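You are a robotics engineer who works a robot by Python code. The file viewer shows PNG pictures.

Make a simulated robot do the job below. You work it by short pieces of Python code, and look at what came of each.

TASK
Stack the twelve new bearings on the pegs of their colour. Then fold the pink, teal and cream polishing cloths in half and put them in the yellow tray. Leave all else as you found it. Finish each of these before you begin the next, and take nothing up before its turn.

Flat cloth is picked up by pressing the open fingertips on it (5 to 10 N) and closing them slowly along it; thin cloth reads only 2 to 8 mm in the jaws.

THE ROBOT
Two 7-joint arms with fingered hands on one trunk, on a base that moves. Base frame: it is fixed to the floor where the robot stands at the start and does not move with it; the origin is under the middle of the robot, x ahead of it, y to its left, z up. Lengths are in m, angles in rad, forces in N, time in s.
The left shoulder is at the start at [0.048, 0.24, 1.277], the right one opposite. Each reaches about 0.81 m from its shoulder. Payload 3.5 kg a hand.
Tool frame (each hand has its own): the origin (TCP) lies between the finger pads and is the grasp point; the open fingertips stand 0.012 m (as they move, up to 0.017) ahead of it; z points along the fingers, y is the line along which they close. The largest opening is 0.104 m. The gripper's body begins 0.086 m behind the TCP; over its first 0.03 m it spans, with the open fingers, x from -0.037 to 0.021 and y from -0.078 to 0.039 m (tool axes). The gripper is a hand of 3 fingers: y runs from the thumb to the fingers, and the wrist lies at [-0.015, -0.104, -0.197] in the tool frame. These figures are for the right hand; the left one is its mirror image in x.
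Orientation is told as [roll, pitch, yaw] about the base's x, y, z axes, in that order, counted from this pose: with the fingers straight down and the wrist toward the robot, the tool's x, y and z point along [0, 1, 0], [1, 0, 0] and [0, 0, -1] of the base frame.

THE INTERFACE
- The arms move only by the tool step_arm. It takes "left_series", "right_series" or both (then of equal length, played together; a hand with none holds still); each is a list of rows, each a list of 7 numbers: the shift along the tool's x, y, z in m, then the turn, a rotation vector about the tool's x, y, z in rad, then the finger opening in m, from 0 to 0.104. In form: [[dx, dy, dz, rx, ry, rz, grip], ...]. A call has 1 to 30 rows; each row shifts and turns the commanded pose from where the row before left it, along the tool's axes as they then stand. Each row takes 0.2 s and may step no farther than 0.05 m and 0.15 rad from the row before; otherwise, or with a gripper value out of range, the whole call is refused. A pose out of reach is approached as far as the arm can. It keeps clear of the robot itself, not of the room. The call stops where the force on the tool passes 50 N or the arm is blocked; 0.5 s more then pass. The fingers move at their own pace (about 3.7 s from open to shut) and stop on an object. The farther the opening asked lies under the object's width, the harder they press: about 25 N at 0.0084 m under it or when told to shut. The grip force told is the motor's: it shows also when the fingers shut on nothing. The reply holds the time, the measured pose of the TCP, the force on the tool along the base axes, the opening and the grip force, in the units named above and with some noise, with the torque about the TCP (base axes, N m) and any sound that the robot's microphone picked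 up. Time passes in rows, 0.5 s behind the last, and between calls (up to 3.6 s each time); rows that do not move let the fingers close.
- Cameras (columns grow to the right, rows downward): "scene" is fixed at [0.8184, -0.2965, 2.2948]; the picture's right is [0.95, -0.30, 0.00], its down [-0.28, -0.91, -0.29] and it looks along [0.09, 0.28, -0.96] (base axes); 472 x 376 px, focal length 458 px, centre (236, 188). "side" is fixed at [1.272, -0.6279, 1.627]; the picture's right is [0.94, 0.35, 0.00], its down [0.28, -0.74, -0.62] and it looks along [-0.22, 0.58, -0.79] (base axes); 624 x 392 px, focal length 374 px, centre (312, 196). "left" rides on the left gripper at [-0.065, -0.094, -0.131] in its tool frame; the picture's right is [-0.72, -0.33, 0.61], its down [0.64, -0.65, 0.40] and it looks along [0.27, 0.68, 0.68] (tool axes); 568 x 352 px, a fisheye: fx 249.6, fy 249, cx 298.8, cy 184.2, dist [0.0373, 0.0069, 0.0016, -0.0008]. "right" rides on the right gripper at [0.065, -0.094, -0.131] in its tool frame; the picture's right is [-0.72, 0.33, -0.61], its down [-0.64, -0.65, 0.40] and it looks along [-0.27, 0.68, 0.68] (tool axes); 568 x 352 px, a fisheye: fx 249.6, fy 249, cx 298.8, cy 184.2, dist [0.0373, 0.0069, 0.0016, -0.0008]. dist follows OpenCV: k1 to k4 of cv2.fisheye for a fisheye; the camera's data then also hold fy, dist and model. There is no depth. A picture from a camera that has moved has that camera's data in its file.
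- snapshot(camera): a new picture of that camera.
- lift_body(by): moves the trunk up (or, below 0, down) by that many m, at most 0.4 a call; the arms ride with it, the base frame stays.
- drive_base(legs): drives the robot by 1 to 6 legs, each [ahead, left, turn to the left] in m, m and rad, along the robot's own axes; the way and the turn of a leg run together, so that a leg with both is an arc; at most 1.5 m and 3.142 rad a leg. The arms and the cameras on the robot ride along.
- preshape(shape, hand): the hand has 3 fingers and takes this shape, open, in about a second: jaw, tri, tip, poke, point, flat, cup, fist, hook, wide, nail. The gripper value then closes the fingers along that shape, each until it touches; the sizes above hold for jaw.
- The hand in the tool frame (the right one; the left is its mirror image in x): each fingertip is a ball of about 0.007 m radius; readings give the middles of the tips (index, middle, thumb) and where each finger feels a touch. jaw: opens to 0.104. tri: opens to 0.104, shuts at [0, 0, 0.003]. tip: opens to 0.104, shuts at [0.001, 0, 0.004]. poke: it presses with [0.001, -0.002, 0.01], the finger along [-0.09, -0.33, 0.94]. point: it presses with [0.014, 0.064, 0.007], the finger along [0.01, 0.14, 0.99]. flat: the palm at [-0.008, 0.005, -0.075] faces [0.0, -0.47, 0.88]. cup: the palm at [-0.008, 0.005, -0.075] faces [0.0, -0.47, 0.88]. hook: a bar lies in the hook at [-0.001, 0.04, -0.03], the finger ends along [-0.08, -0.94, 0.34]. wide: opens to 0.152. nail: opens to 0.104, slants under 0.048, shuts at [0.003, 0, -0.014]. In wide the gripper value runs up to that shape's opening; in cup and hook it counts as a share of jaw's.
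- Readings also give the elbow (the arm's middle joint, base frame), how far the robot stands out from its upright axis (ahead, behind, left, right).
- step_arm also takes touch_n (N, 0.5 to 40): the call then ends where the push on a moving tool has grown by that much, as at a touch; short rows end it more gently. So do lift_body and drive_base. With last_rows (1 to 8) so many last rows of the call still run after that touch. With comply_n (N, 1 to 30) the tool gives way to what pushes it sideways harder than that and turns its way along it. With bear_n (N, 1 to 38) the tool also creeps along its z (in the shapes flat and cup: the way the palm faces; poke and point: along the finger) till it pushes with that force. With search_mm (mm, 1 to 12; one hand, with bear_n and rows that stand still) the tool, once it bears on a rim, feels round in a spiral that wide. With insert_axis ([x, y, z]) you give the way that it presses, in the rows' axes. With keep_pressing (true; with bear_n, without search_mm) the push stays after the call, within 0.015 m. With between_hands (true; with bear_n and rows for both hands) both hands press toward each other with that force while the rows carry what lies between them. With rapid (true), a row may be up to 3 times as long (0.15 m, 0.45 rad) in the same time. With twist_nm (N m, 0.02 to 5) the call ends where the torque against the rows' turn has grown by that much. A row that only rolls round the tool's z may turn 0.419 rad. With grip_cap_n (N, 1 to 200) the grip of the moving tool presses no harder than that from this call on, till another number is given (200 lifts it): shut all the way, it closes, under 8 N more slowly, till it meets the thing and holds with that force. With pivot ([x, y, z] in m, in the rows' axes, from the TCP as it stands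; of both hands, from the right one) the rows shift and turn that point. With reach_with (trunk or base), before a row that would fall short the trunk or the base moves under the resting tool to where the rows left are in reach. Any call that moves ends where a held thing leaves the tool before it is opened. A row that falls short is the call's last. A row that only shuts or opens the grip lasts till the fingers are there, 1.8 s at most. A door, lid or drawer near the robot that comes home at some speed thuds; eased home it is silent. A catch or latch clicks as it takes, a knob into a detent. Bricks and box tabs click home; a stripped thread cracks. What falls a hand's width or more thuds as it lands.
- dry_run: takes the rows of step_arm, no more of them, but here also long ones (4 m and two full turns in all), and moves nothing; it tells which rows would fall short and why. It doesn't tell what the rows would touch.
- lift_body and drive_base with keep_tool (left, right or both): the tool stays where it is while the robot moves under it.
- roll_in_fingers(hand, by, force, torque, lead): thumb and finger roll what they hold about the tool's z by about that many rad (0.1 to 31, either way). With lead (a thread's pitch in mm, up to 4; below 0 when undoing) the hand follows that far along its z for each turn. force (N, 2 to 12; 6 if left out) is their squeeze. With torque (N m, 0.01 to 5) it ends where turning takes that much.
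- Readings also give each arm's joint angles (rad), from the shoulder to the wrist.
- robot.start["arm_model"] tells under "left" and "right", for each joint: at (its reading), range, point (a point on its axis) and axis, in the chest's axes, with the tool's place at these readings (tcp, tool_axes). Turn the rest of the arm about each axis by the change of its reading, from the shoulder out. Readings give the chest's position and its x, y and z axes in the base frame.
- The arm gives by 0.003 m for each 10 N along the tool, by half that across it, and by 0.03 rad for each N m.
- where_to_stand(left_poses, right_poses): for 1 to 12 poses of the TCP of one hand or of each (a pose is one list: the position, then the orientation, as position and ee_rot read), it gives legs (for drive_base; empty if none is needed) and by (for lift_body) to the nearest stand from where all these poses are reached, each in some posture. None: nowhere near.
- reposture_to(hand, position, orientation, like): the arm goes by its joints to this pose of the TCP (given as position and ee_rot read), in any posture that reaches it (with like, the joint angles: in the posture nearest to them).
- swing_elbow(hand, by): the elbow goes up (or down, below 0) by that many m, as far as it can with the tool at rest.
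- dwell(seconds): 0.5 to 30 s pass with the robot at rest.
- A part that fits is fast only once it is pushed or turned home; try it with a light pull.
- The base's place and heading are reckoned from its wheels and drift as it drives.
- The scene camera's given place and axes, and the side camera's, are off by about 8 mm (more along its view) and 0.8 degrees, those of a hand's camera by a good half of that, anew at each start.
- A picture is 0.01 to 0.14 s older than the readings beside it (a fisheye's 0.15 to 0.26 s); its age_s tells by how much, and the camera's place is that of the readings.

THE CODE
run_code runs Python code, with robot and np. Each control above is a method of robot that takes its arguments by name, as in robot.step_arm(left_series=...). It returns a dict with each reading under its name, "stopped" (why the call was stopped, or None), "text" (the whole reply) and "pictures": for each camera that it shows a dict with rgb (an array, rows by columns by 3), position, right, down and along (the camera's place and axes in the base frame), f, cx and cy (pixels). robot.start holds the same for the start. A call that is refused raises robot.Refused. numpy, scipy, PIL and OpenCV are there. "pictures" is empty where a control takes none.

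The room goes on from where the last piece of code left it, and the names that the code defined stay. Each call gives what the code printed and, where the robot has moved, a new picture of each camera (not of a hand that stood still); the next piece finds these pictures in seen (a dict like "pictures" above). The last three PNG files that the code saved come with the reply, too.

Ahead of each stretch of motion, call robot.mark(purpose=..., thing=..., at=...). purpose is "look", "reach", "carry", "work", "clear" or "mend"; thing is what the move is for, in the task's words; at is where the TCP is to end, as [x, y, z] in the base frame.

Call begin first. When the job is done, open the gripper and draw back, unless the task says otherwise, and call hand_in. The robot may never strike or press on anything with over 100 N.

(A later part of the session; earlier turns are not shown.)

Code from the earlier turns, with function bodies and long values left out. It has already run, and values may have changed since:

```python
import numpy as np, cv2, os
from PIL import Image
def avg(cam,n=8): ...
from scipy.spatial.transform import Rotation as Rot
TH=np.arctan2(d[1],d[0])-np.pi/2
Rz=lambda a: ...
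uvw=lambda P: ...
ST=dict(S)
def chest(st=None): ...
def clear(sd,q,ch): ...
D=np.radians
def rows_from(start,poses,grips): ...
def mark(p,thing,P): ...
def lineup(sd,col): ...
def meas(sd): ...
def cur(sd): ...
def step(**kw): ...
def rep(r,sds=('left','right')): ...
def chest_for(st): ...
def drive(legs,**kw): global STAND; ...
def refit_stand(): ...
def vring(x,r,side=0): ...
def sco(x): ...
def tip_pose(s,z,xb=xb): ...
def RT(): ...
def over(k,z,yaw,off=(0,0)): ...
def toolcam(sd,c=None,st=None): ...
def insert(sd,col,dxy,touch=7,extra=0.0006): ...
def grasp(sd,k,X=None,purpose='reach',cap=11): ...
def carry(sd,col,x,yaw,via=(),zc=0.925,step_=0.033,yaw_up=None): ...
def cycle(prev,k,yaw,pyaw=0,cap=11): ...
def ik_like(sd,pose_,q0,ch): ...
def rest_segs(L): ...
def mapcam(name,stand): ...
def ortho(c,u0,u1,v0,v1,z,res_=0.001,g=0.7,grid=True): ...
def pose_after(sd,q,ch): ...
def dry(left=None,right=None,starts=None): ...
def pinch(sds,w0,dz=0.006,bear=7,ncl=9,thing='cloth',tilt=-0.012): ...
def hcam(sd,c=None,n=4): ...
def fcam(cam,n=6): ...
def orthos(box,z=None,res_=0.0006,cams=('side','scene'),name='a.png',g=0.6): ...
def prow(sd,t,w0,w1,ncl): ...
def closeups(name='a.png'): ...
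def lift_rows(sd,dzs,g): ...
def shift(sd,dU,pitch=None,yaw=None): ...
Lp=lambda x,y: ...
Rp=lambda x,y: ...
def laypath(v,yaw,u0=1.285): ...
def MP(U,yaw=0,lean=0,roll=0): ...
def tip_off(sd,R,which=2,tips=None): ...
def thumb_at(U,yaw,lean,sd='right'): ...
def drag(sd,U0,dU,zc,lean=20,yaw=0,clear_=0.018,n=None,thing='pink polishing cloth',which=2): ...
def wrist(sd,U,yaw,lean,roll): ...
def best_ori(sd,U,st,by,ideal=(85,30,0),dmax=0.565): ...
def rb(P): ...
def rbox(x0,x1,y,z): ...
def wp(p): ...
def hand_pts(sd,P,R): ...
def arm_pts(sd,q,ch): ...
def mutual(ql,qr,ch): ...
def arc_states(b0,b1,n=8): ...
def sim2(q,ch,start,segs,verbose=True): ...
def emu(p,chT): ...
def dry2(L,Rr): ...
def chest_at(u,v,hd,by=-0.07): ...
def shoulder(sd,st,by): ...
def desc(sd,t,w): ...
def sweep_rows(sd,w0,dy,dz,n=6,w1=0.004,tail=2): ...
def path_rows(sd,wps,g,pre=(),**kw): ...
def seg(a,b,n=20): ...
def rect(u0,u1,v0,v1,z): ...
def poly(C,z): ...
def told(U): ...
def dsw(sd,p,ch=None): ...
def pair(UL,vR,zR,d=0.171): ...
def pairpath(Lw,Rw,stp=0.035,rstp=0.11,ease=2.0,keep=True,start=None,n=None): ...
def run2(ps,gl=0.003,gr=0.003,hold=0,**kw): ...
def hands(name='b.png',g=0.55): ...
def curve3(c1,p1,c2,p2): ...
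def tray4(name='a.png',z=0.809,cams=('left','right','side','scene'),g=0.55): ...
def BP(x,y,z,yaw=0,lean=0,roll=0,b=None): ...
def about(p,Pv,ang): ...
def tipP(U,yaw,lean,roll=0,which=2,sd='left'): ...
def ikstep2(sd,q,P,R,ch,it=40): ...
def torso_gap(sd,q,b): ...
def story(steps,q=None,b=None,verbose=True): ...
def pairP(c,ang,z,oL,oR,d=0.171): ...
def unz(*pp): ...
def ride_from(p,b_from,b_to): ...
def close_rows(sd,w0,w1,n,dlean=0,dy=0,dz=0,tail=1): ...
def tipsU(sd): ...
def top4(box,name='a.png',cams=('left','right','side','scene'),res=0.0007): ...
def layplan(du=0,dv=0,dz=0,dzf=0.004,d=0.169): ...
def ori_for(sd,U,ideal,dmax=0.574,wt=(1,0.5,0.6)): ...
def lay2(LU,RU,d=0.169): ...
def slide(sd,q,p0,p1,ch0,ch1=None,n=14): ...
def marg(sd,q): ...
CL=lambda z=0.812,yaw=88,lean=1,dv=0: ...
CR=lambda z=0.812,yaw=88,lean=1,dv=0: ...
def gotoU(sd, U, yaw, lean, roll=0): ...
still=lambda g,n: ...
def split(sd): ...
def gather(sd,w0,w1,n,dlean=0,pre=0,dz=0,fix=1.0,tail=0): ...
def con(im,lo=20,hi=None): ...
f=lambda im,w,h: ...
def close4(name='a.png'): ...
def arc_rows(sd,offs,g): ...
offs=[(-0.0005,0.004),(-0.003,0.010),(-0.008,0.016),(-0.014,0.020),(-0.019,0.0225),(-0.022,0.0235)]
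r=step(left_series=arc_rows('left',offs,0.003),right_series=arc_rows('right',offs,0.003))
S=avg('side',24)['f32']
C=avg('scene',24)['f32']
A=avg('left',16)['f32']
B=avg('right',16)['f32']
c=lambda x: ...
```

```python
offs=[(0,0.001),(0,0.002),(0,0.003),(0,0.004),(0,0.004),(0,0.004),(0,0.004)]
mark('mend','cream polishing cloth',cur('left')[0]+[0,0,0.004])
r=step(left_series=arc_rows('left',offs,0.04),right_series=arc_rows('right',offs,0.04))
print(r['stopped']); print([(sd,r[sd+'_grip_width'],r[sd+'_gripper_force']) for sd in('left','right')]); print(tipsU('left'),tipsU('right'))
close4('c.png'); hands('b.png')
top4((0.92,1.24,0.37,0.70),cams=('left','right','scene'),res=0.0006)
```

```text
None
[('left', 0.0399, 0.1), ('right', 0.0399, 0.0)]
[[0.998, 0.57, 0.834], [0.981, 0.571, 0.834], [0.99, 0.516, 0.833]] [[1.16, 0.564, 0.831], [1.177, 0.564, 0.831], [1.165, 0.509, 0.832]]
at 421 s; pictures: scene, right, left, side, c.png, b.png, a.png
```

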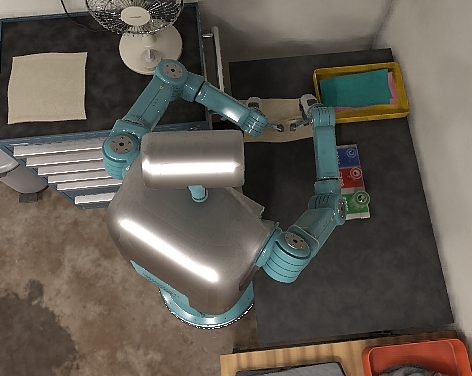

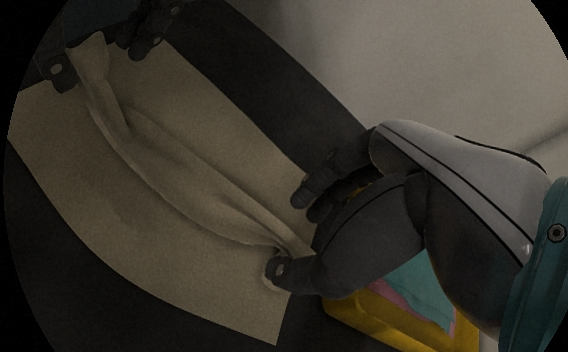

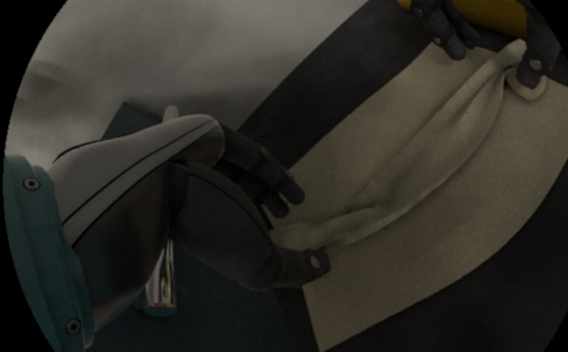

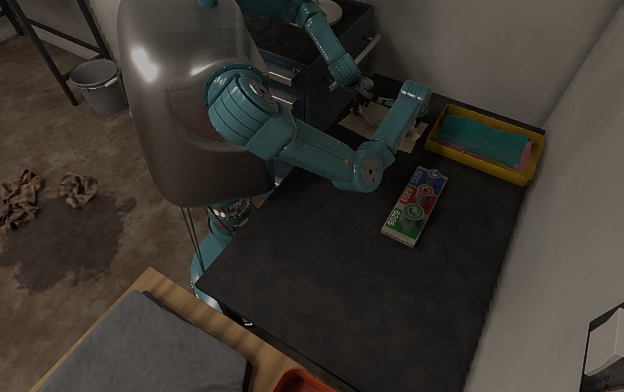

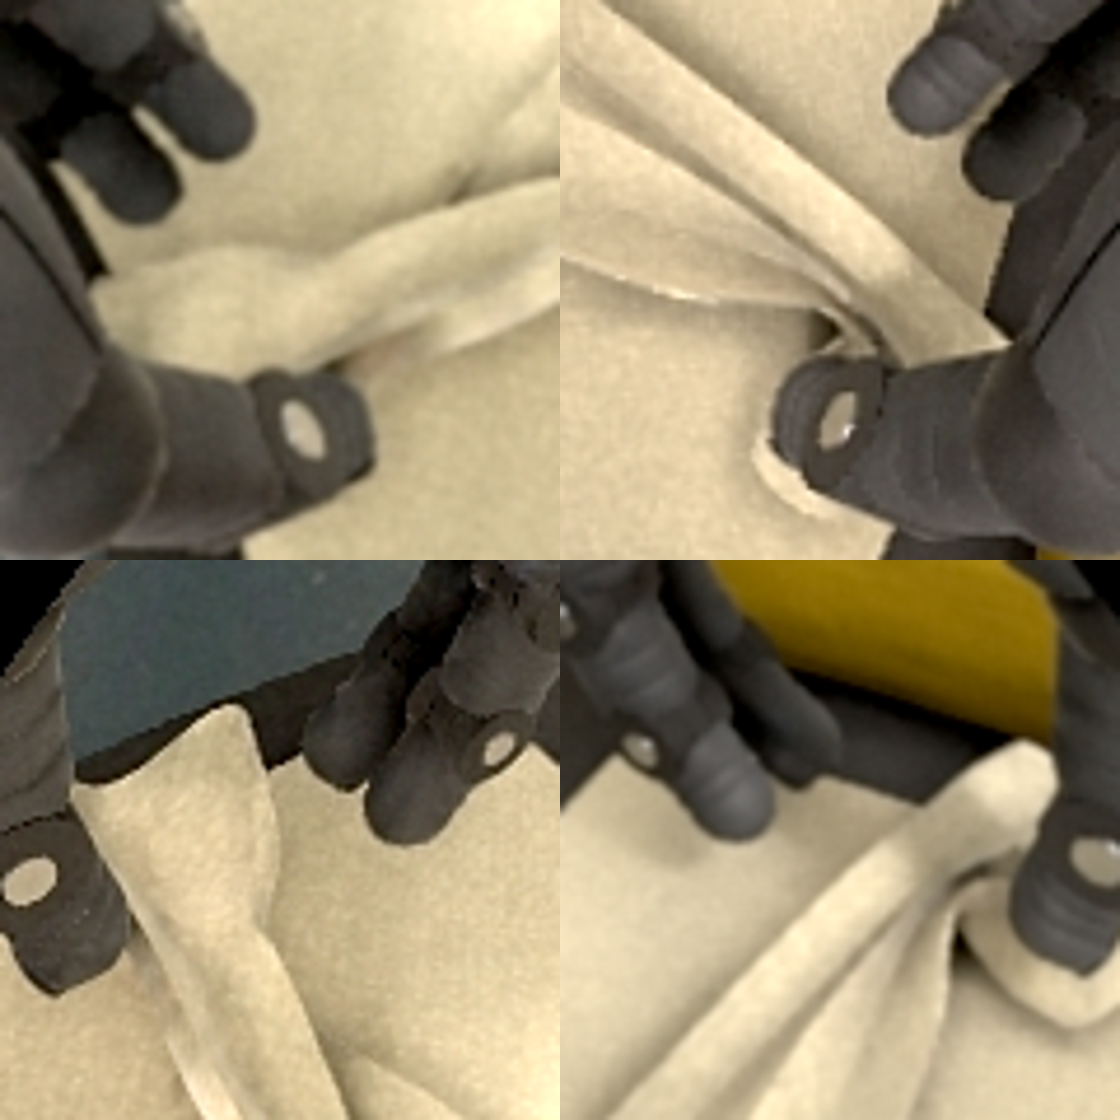

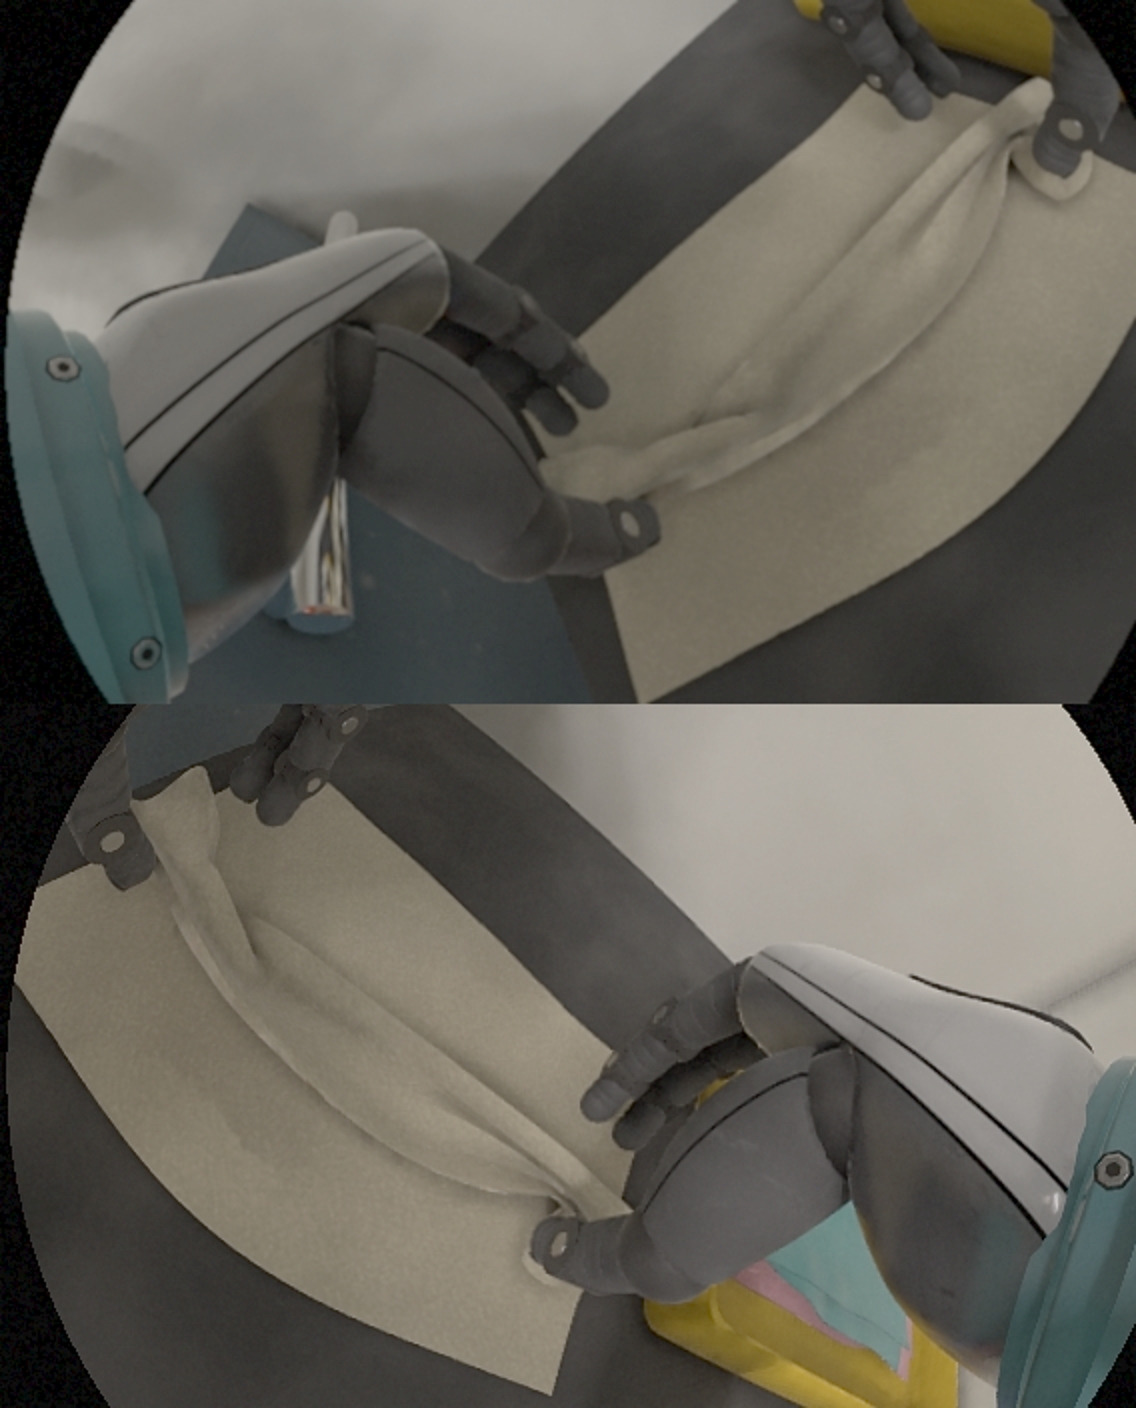

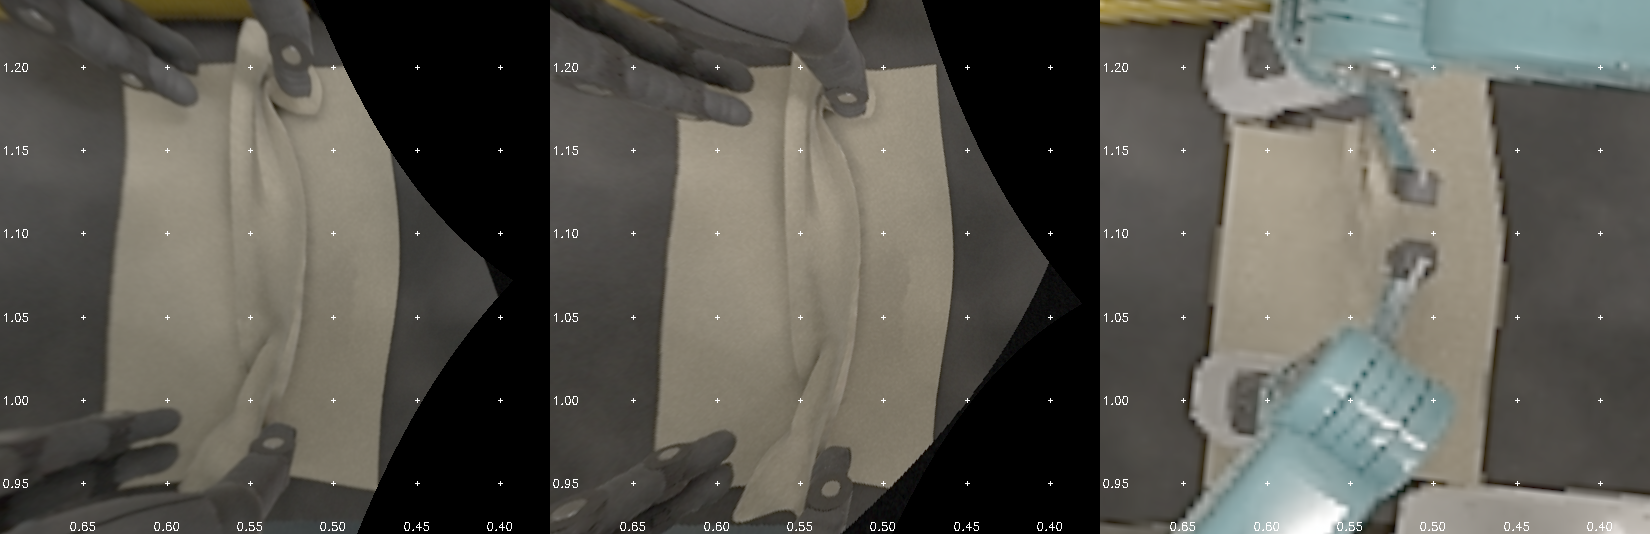

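```python
La=[gotoU('left',[0.991,0.543,0.842],87.6,0.6),gotoU('left',[0.991,0.543,0.8155],87.6,0.6)]
Ra=[gotoU('right',[1.164,0.529,0.843],88.6,0.0),gotoU('right',[1.164,0.528,0.8155],88.6,0.0)]
mark('mend','cream polishing cloth',La[1][0])
p1=pairpath(La[:1],Ra[:1],keep=False,n=4,ease=1.0); p2=pairpath(La[1:],Ra[1:],keep=False,n=4,ease=1.5,start={'left':La[0],'right':Ra[0]})
r=run2({sd:p1[sd]+p2[sd] for sd in p1},gl=[0.045,0.057],gr=[0.045,0.057])
T0={sd:(np.array(ST[sd+'_force']),np.array(ST[sd+'_wrist_torque'])) for sd in('left','right')}
r=step(left_series=still(0.057,6),right_series=still(0.057,6),bear_n=8)
print(split('left'),split('right')); print(tipsU('left'),tipsU('right'))
hands('b.png')
top4((0.92,1.24,0.37,0.70),cams=('left','right','scene'),res=0.0006)
```

```text
t 423.1 stopped: None {'text': "clock: 423.1\nleft_position: [1.0674, 0.3521, 0.8151]\nleft_ee_rot: [-0.002, -0.017, 1.342]\nleft_force: [0.2, 0.2, 0.3]\nleft_wrist_torque: [-0.03, 0.08, 0.03]\nleft_grip_width: 0.0547\nleft_gripper_force: 0.1\nleft_shape: wide\nleft_fingertips: [[-0.0063, 0.0349, 0.0033], [0.0108, 0.0348, 0.0041], [-0.0006, -0.0367, 0.0038]]\nleft_joint angles: [1.367, 0.297, -1.817, 1.679, 0.639, -1.639, 2.161]\nleft_elbow: [0.817, 0.411, 1.1]\nright_position: [1.2348, 0.3058, 0.8152]\nright_ee_rot: [0.0, 0.002, 1.36]\nright_force: [1.1, -0.7, 0.6]\nright_wrist_torque: [0.05, 0.12, 0.06]\nright_grip_width: 0.0547\nright_gripper_force: 0.0\nright_shape: jaw\nright_fingertips: [[0.006, 0.0347, 0.0032], [-0.0109, 0.0345, 0.0038], [0.0005, -0.0356, 0.0031]]\nright_joint angles: [0.84, 0.195, -0.742, 1.293, 0.59, -1.091, -0.002]\nright_elbow: [1.153, -0.068, 0.9911]\nleft joints allow a turn about the tool's z of: [1.745, -1.571]\nright joints allow a turn about the tool's z of: [0.873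, -0.873]\ntrunk travel left (down, up): [-0.3, 0.454]\nrobot x, y, heading: [0.7591, -0.0444, 0.724]\nstands out: [0.65, 0.24, 0.36, 0.36]\nchest position: [0.7943, -0.0121, 1.2062]\nchest axes: [[0.7425, 0.6576, -0.1272], [-0.663, 0.7486, 0.0], [0.0952, 0.0843, 0.9919]]", 'clock': 423.1, 'left_position': [1.0674, 0.3521, 0.8151], 'left_ee_rot': [-0.002, -0.017, 1.342], 'left_force': [0.2, 0.2, 0.3], 'left_wrist_torque': [-0.03, 0.08, 0.03], 'left_grip_width': 0.0547, 'left_gripper_force': 0.1, 'left_shape': 'wide', 'left_fingertips': [[-0.0063, 0.0349, 0.0033], [0.0108, 0.0348, 0.0041], [-0.0006, -0.0367, 0.0038]], 'left_joint angles': [1.367, 0.297, -1.817, 1.679, 0.639, -1.639, 2.161], 'left_elbow': [0.817, 0.411, 1.1], 'right_position': [1.2348, 0.3058, 0.8152], 'right_ee_rot': [0.0, 0.002, 1.36], 'right_force': [1.1, -0.7, 0.6], 'right_wrist_torque': [0.05, 0.12, 0.06], 'right_grip_width': 0.0547, 'right_gripper_force': 0.0, 'right_shape': 'jaw', 'right_fingertips': [[0.006, 0.0347, 0.0032], [-0.0109, 0.0345, 0.0038], [0.0005, -0.0356, 0.0031]], 'right_joint angles': [0.84, 0.195, -0.742, 1.293, 0.59, -1.091, -0.002], 'right_elbow': [1.153, -0.068, 0.9911], 'trunk travel left (down, up)': [-0.3, 0.454], 'robot x, y, heading': [0.7591, -0.0444, 0.724], 'stands out': [0.65, 0.24, 0.36, 0.36], 'chest position': [0.7943, -0.0121, 1.2062], 'chest axes': [[0.7425, 0.6576, -0.1272], [-0.663, 0.7486, 0.0], [0.0952, 0.0843, 0.9919]], 'pictures': {}}
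  left uvz [0.9839 0.5433 0.8151] rpy [-0.1 -1.  87.5] F [0.2, 0.2, 0.3] w 0.0547 gf 0.1 elb [0.73 0.55 1.1 ] q [ 1.37  0.3  -1.82  1.68  0.64 -1.64  2.16]
  right uvz [1.157  0.5288 0.8152] rpy [-0.   0.1 88.6] F [1.1, -0.7, 0.6] w 0.0547 gf 0.0 elb [1.15 0.15 0.99] q [ 0.84  0.2  -0.74  1.29  0.59 -1.09 -0.  ]
{'N': 8.2, 'fingers': -0.5, 'thumb': 8.7, 'My': 0.005} {'N': 7.9, 'fingers': 0.9, 'thumb': 7.0, 'My': -0.199}
[[0.999, 0.578, 0.81], [0.982, 0.578, 0.809], [0.989, 0.507, 0.809]] [[1.159, 0.563, 0.81], [1.176, 0.562, 0.809], [1.162, 0.493, 0.809]]
at 425 s; pictures: scene, right, left, side, b.png, a.png
```

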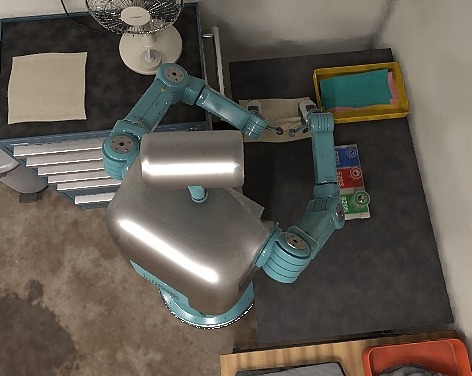

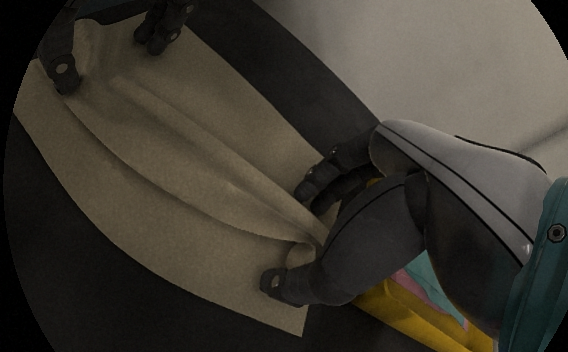

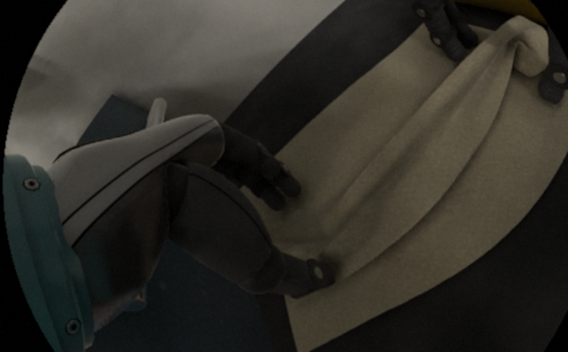

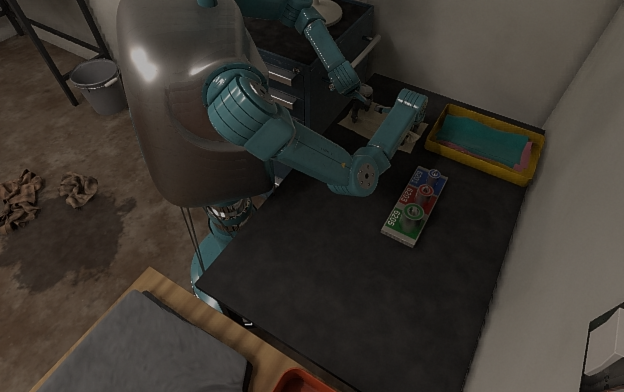

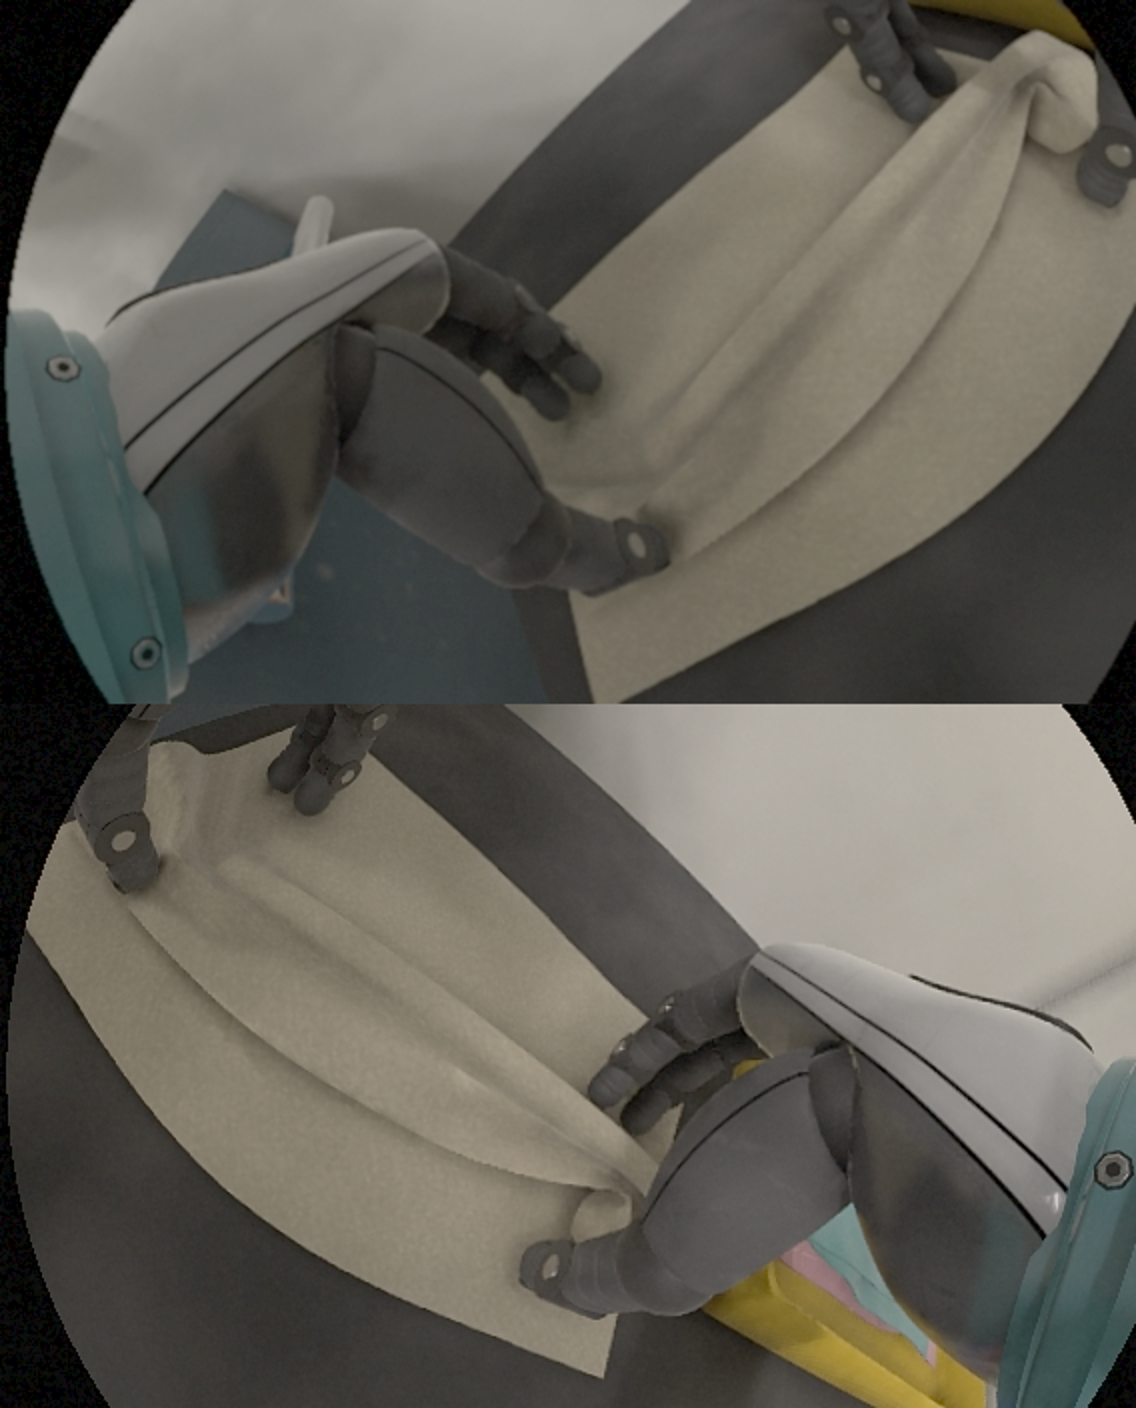

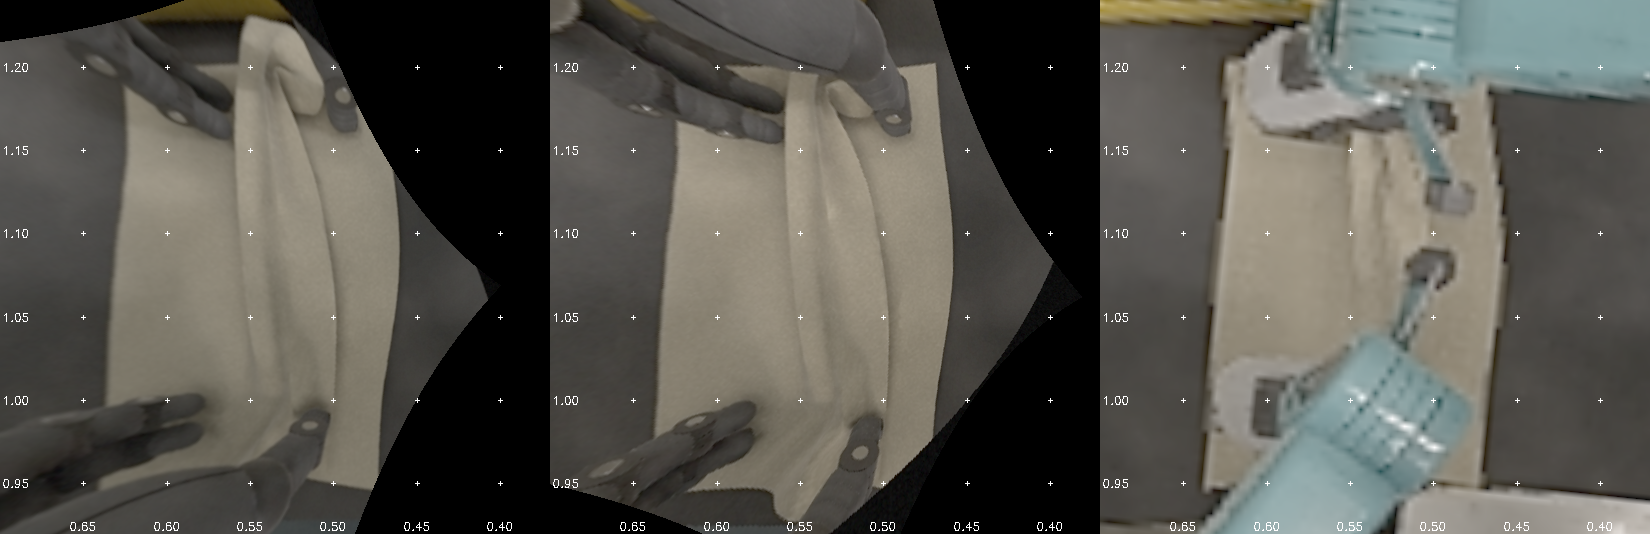

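```python
def stroke(sd,w0,w1,dy,n,dlean=0,pre=2,dz=0,tail=0):
    P,R=cur(sd); hy=R[:,1]*[1,1,0]; hy/=np.linalg.norm(hy); ax=np.cross(hy,[0,0,1]); ps=[]; gs=[]
    for i in range(pre+n+tail):
        k=min(1,(i+1)/max(pre,1)); s=np.clip((i+1-pre)/n,0,1)
        ps.append((P+hy*dy*s+[0,0,-dz*k],Rot.from_rotvec(ax*D(dlean)*k).as_matrix()@R)); gs.append(w0+(w1-w0)*s)
    return rows_from((P,R),ps,gs)
def rep2(r):
    print('t',r['clock'],r['stopped'])
    for sd in('left','right'): print(' ',sd,uvw(meas(sd)[0]).round(4),'F',r[sd+'_force'],'w',r[sd+'_grip_width'],'gf',r[sd+'_gripper_force'],'elb',uvw(np.array(r[sd+'_elbow'])).round(2),'tips',tipsU(sd))
mark('mend','cream polishing cloth',cur('left')[0]+Rz(TH)@[0,0.047,0.003])
r=step(left_series=stroke('left',0.057,0.057,0.047,10,dlean=-5.5,dz=-0.0028,tail=1),right_series=stroke('right',0.057,0.104,0.0235,10,dlean=-0.7,dz=0.0003,tail=1),bear_n=7); rep2(r)
print(split('left'),split('right'),clear('left',np.array(ST['left_joint angles']),chest()))
hands('b.png')
top4((0.92,1.24,0.40,0.73),cams=('left','right','scene'),res=0.0006)
```

```text
t 427.7 None
  left [0.987  0.5884 0.8149] F [-0.4, -3.8, 6.2] w 0.0585 gf 0.0 elb [0.71 0.56 1.11] tips [[1.002, 0.626, 0.808], [0.985, 0.623, 0.808], [0.992, 0.551, 0.815]]
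  right [1.1578 0.5517 0.8112] F [-0.4, -3.7, 6.5] w 0.103 gf 0.0 elb [1.14 0.17 1.  ] tips [[1.16, 0.608, 0.809], [1.176, 0.614, 0.809], [1.163, 0.493, 0.809]]
{'N': 5.6, 'fingers': 6.6, 'thumb': -1.0, 'My': 0.022} {'N': 5.9, 'fingers': 6.1, 'thumb': -0.2, 'My': -0.163} {'cab': 0.034, 'fan': 0.061, 'wall': 0.294, 'tab': 0.064}
at 428 s; pictures: scene, right, left, side, b.png, a.png
```

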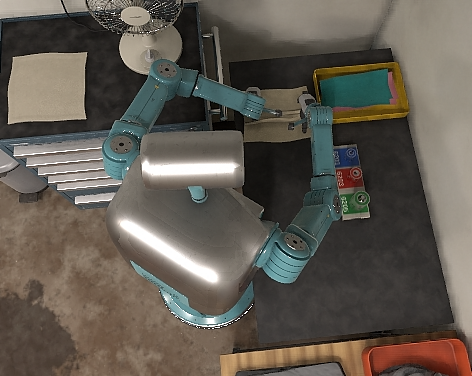

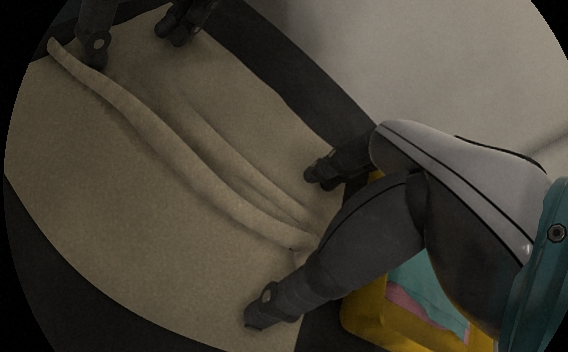

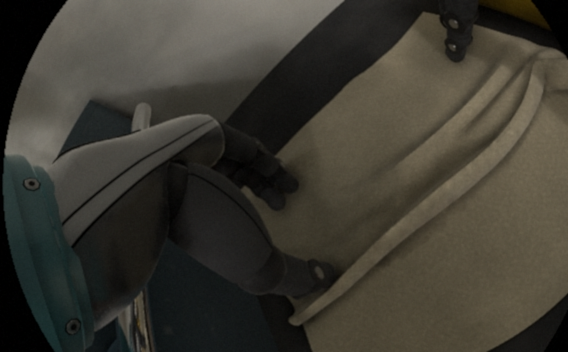

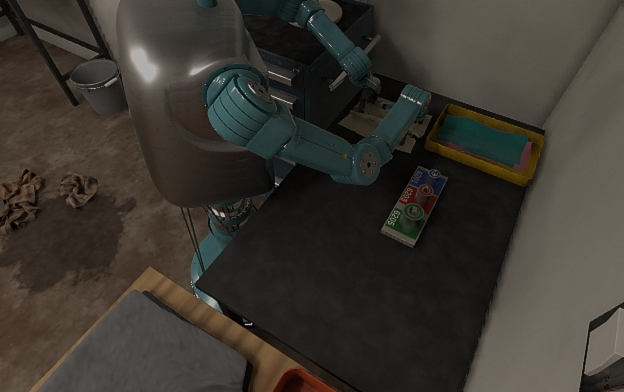

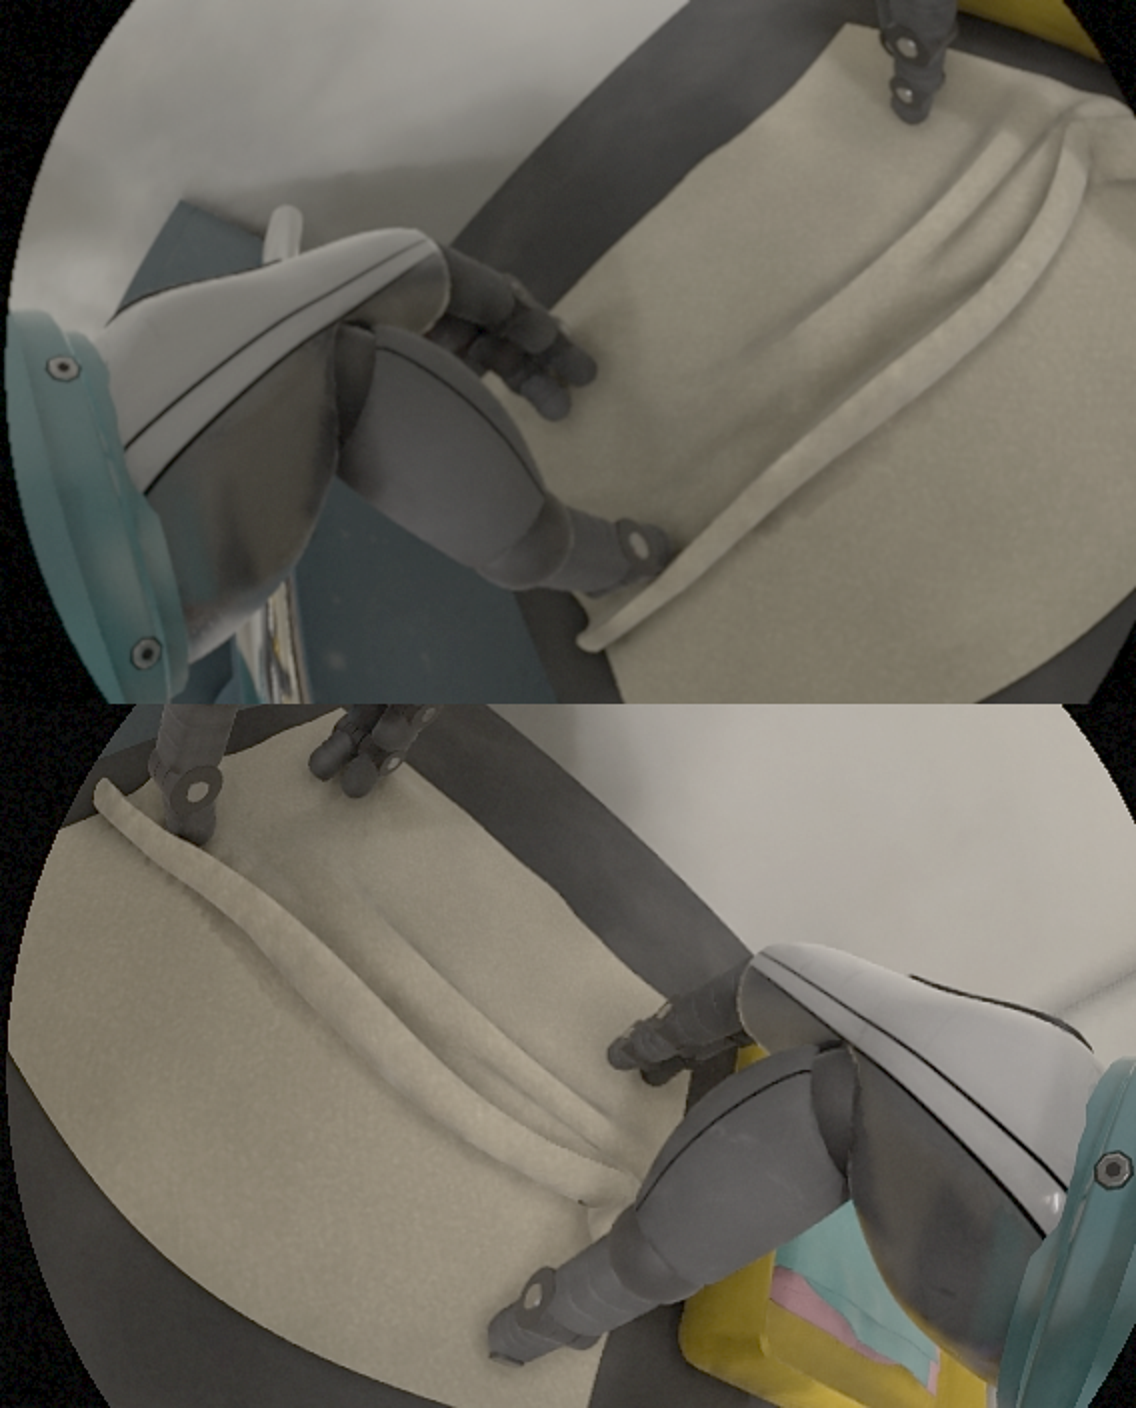

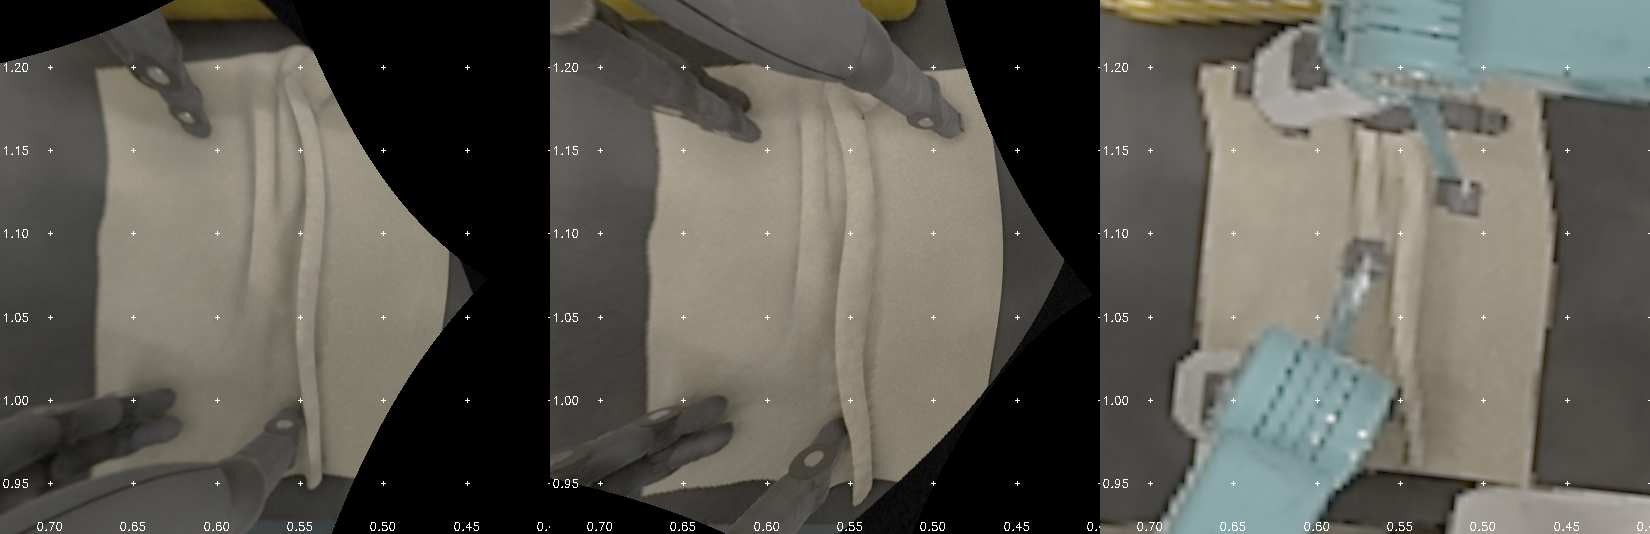

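```python
La=[gotoU('left',[0.992,0.583,0.838],87.6,-2),gotoU('left',[0.991,0.558,0.840],87.6,0.1),gotoU('left',[0.991,0.552,0.8155],87.6,0.1)]
Ra=[gotoU('right',[1.164,0.551,0.819],88.6,-0.3),gotoU('right',[1.164,0.551,0.820],88.6,-0.2),gotoU('right',[1.164,0.551,0.8155],88.6,-0.2)]
mark('mend','cream polishing cloth',La[-1][0])
ps=pairpath(La,Ra,keep=False,n=11,ease=1.5)
a={'left_series':rows_from(cur('left'),ps['left'],[0.057]*11),'right_series':rows_from(cur('right'),ps['right'],[0.104]+[0.057]*10)}
r=step(**a); rep2(r)
T0={sd:(np.array(ST[sd+'_force']),np.array(ST[sd+'_wrist_torque'])) for sd in('left','right')}
r=step(left_series=still(0.057,6),right_series=still(0.057,6),bear_n=8); rep2(r)
print(split('left'),split('right'))
top4((0.92,1.24,0.40,0.73),cams=('left','right','scene'),res=0.0006)
```

```text
t 430.5 None
  left [0.9835 0.5548 0.8127] F [0.2, 0.1, 0.7] w 0.0562 gf 0.1 elb [0.72 0.56 1.1 ] tips [[0.998, 0.59, 0.809], [0.981, 0.59, 0.809], [0.989, 0.519, 0.81]]
  right [1.1574 0.5518 0.8124] F [0.2, -0.5, 2.9] w 0.0574 gf 0.0 elb [1.14 0.17 1.  ] tips [[1.159, 0.586, 0.809], [1.176, 0.587, 0.808], [1.163, 0.514, 0.81]]
t 431.9 None
  left [0.9839 0.5552 0.8123] F [0.2, 0.1, 6.5] w 0.0562 gf 0.0 elb [0.72 0.56 1.1 ] tips [[0.998, 0.59, 0.809], [0.981, 0.59, 0.808], [0.989, 0.517, 0.809]]
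  right [1.1575 0.5522 0.8123] F [0.4, -1.5, 8.2] w 0.0574 gf 0.1 elb [1.14 0.17 1.  ] tips [[1.159, 0.588, 0.808], [1.176, 0.587, 0.809], [1.163, 0.514, 0.81]]
{'N': 5.8, 'fingers': 4.5, 'thumb': 1.3, 'My': 0.056} {'N': 5.3, 'fingers': 2.1, 'thumb': 3.2, 'My': -0.074}
at 432 s; pictures: scene, right, left, side, a.png
```

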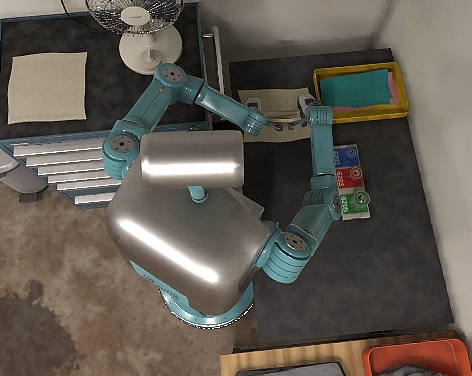

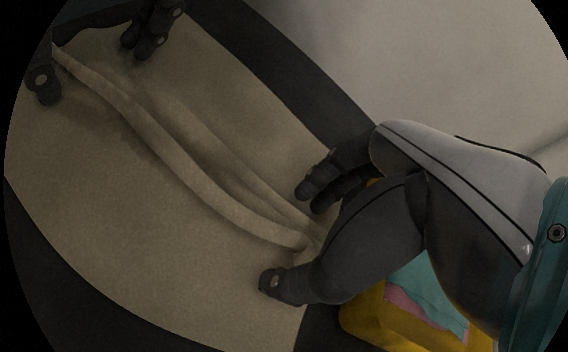

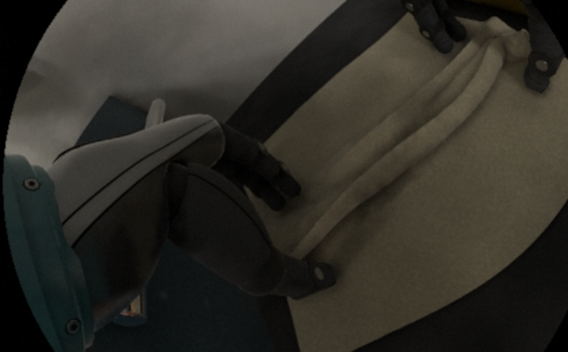

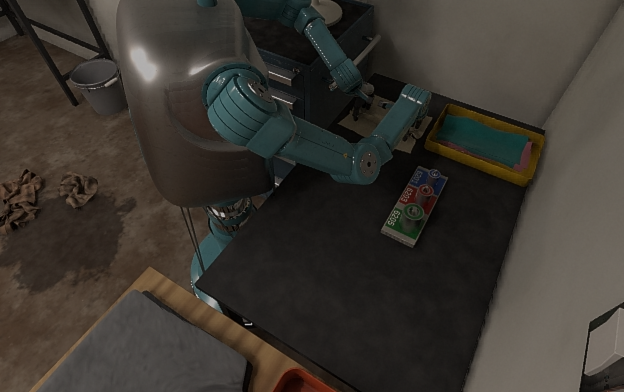

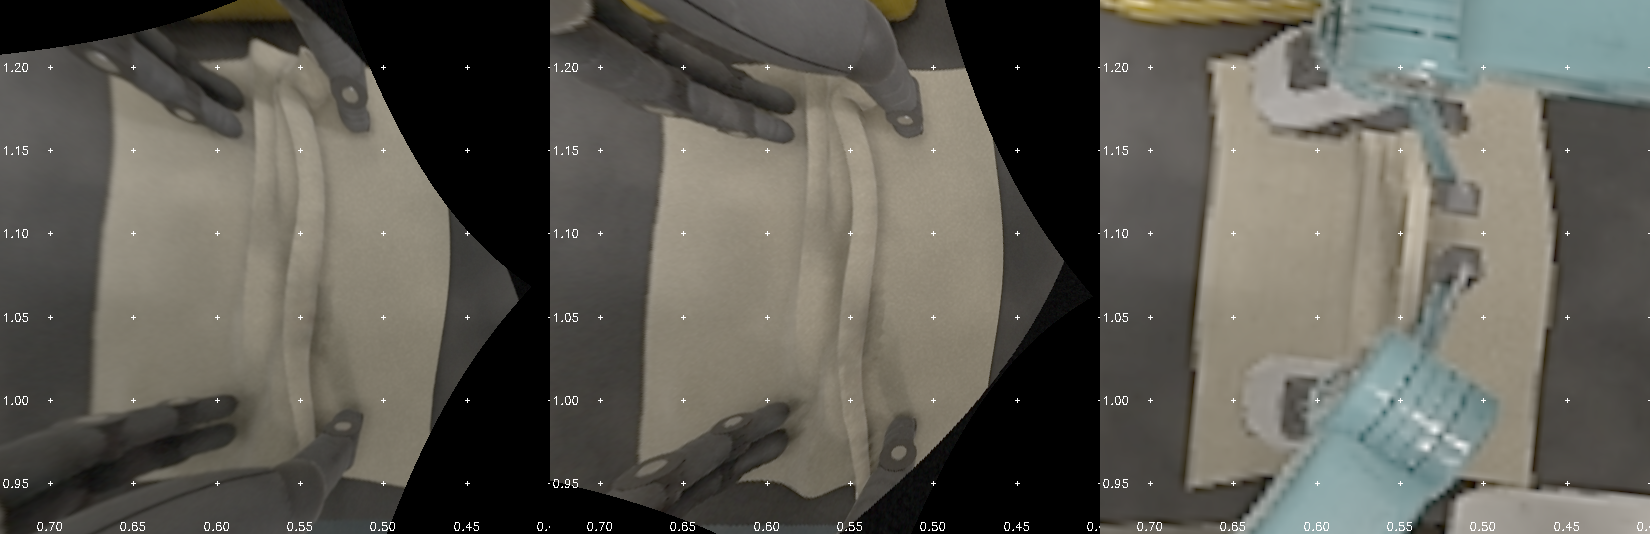

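```python
mark('mend','cream polishing cloth',cur('left')[0]+Rz(TH)@[0,-0.0235,0])
r=step(left_series=stroke('left',0.057,0.104,-0.0225,10,dlean=0.7,pre=1,tail=1),right_series=stroke('right',0.057,0.104,-0.0225,10,dlean=0.4,pre=1,tail=1),bear_n=8); rep2(r)
print(split('left'),split('right'))
hands('b.png')
top4((0.92,1.24,0.39,0.72),cams=('left','right','scene'),res=0.0006)
```

```text
t 434.8 None
  left [0.9834 0.535  0.8108] F [1.7, 4.2, 6.1] w 0.0969 gf 0.0 elb [0.73 0.55 1.09] tips [[0.999, 0.591, 0.809], [0.982, 0.597, 0.808], [0.988, 0.478, 0.807]]
  right [1.1561 0.5324 0.8102] F [1.2, 3.5, 5.5] w 0.095 gf 0.0 elb [1.14 0.15 0.99] tips [[1.159, 0.591, 0.808], [1.175, 0.593, 0.808], [1.161, 0.471, 0.808]]
{'N': 5.3, 'fingers': 0.4, 'thumb': 4.9, 'My': 0.035} {'N': 2.5, 'fingers': 1.8, 'thumb': 0.7, 'My': -0.027}
at 442 s; pictures: scene, right, left, side, b.png, a.png
```

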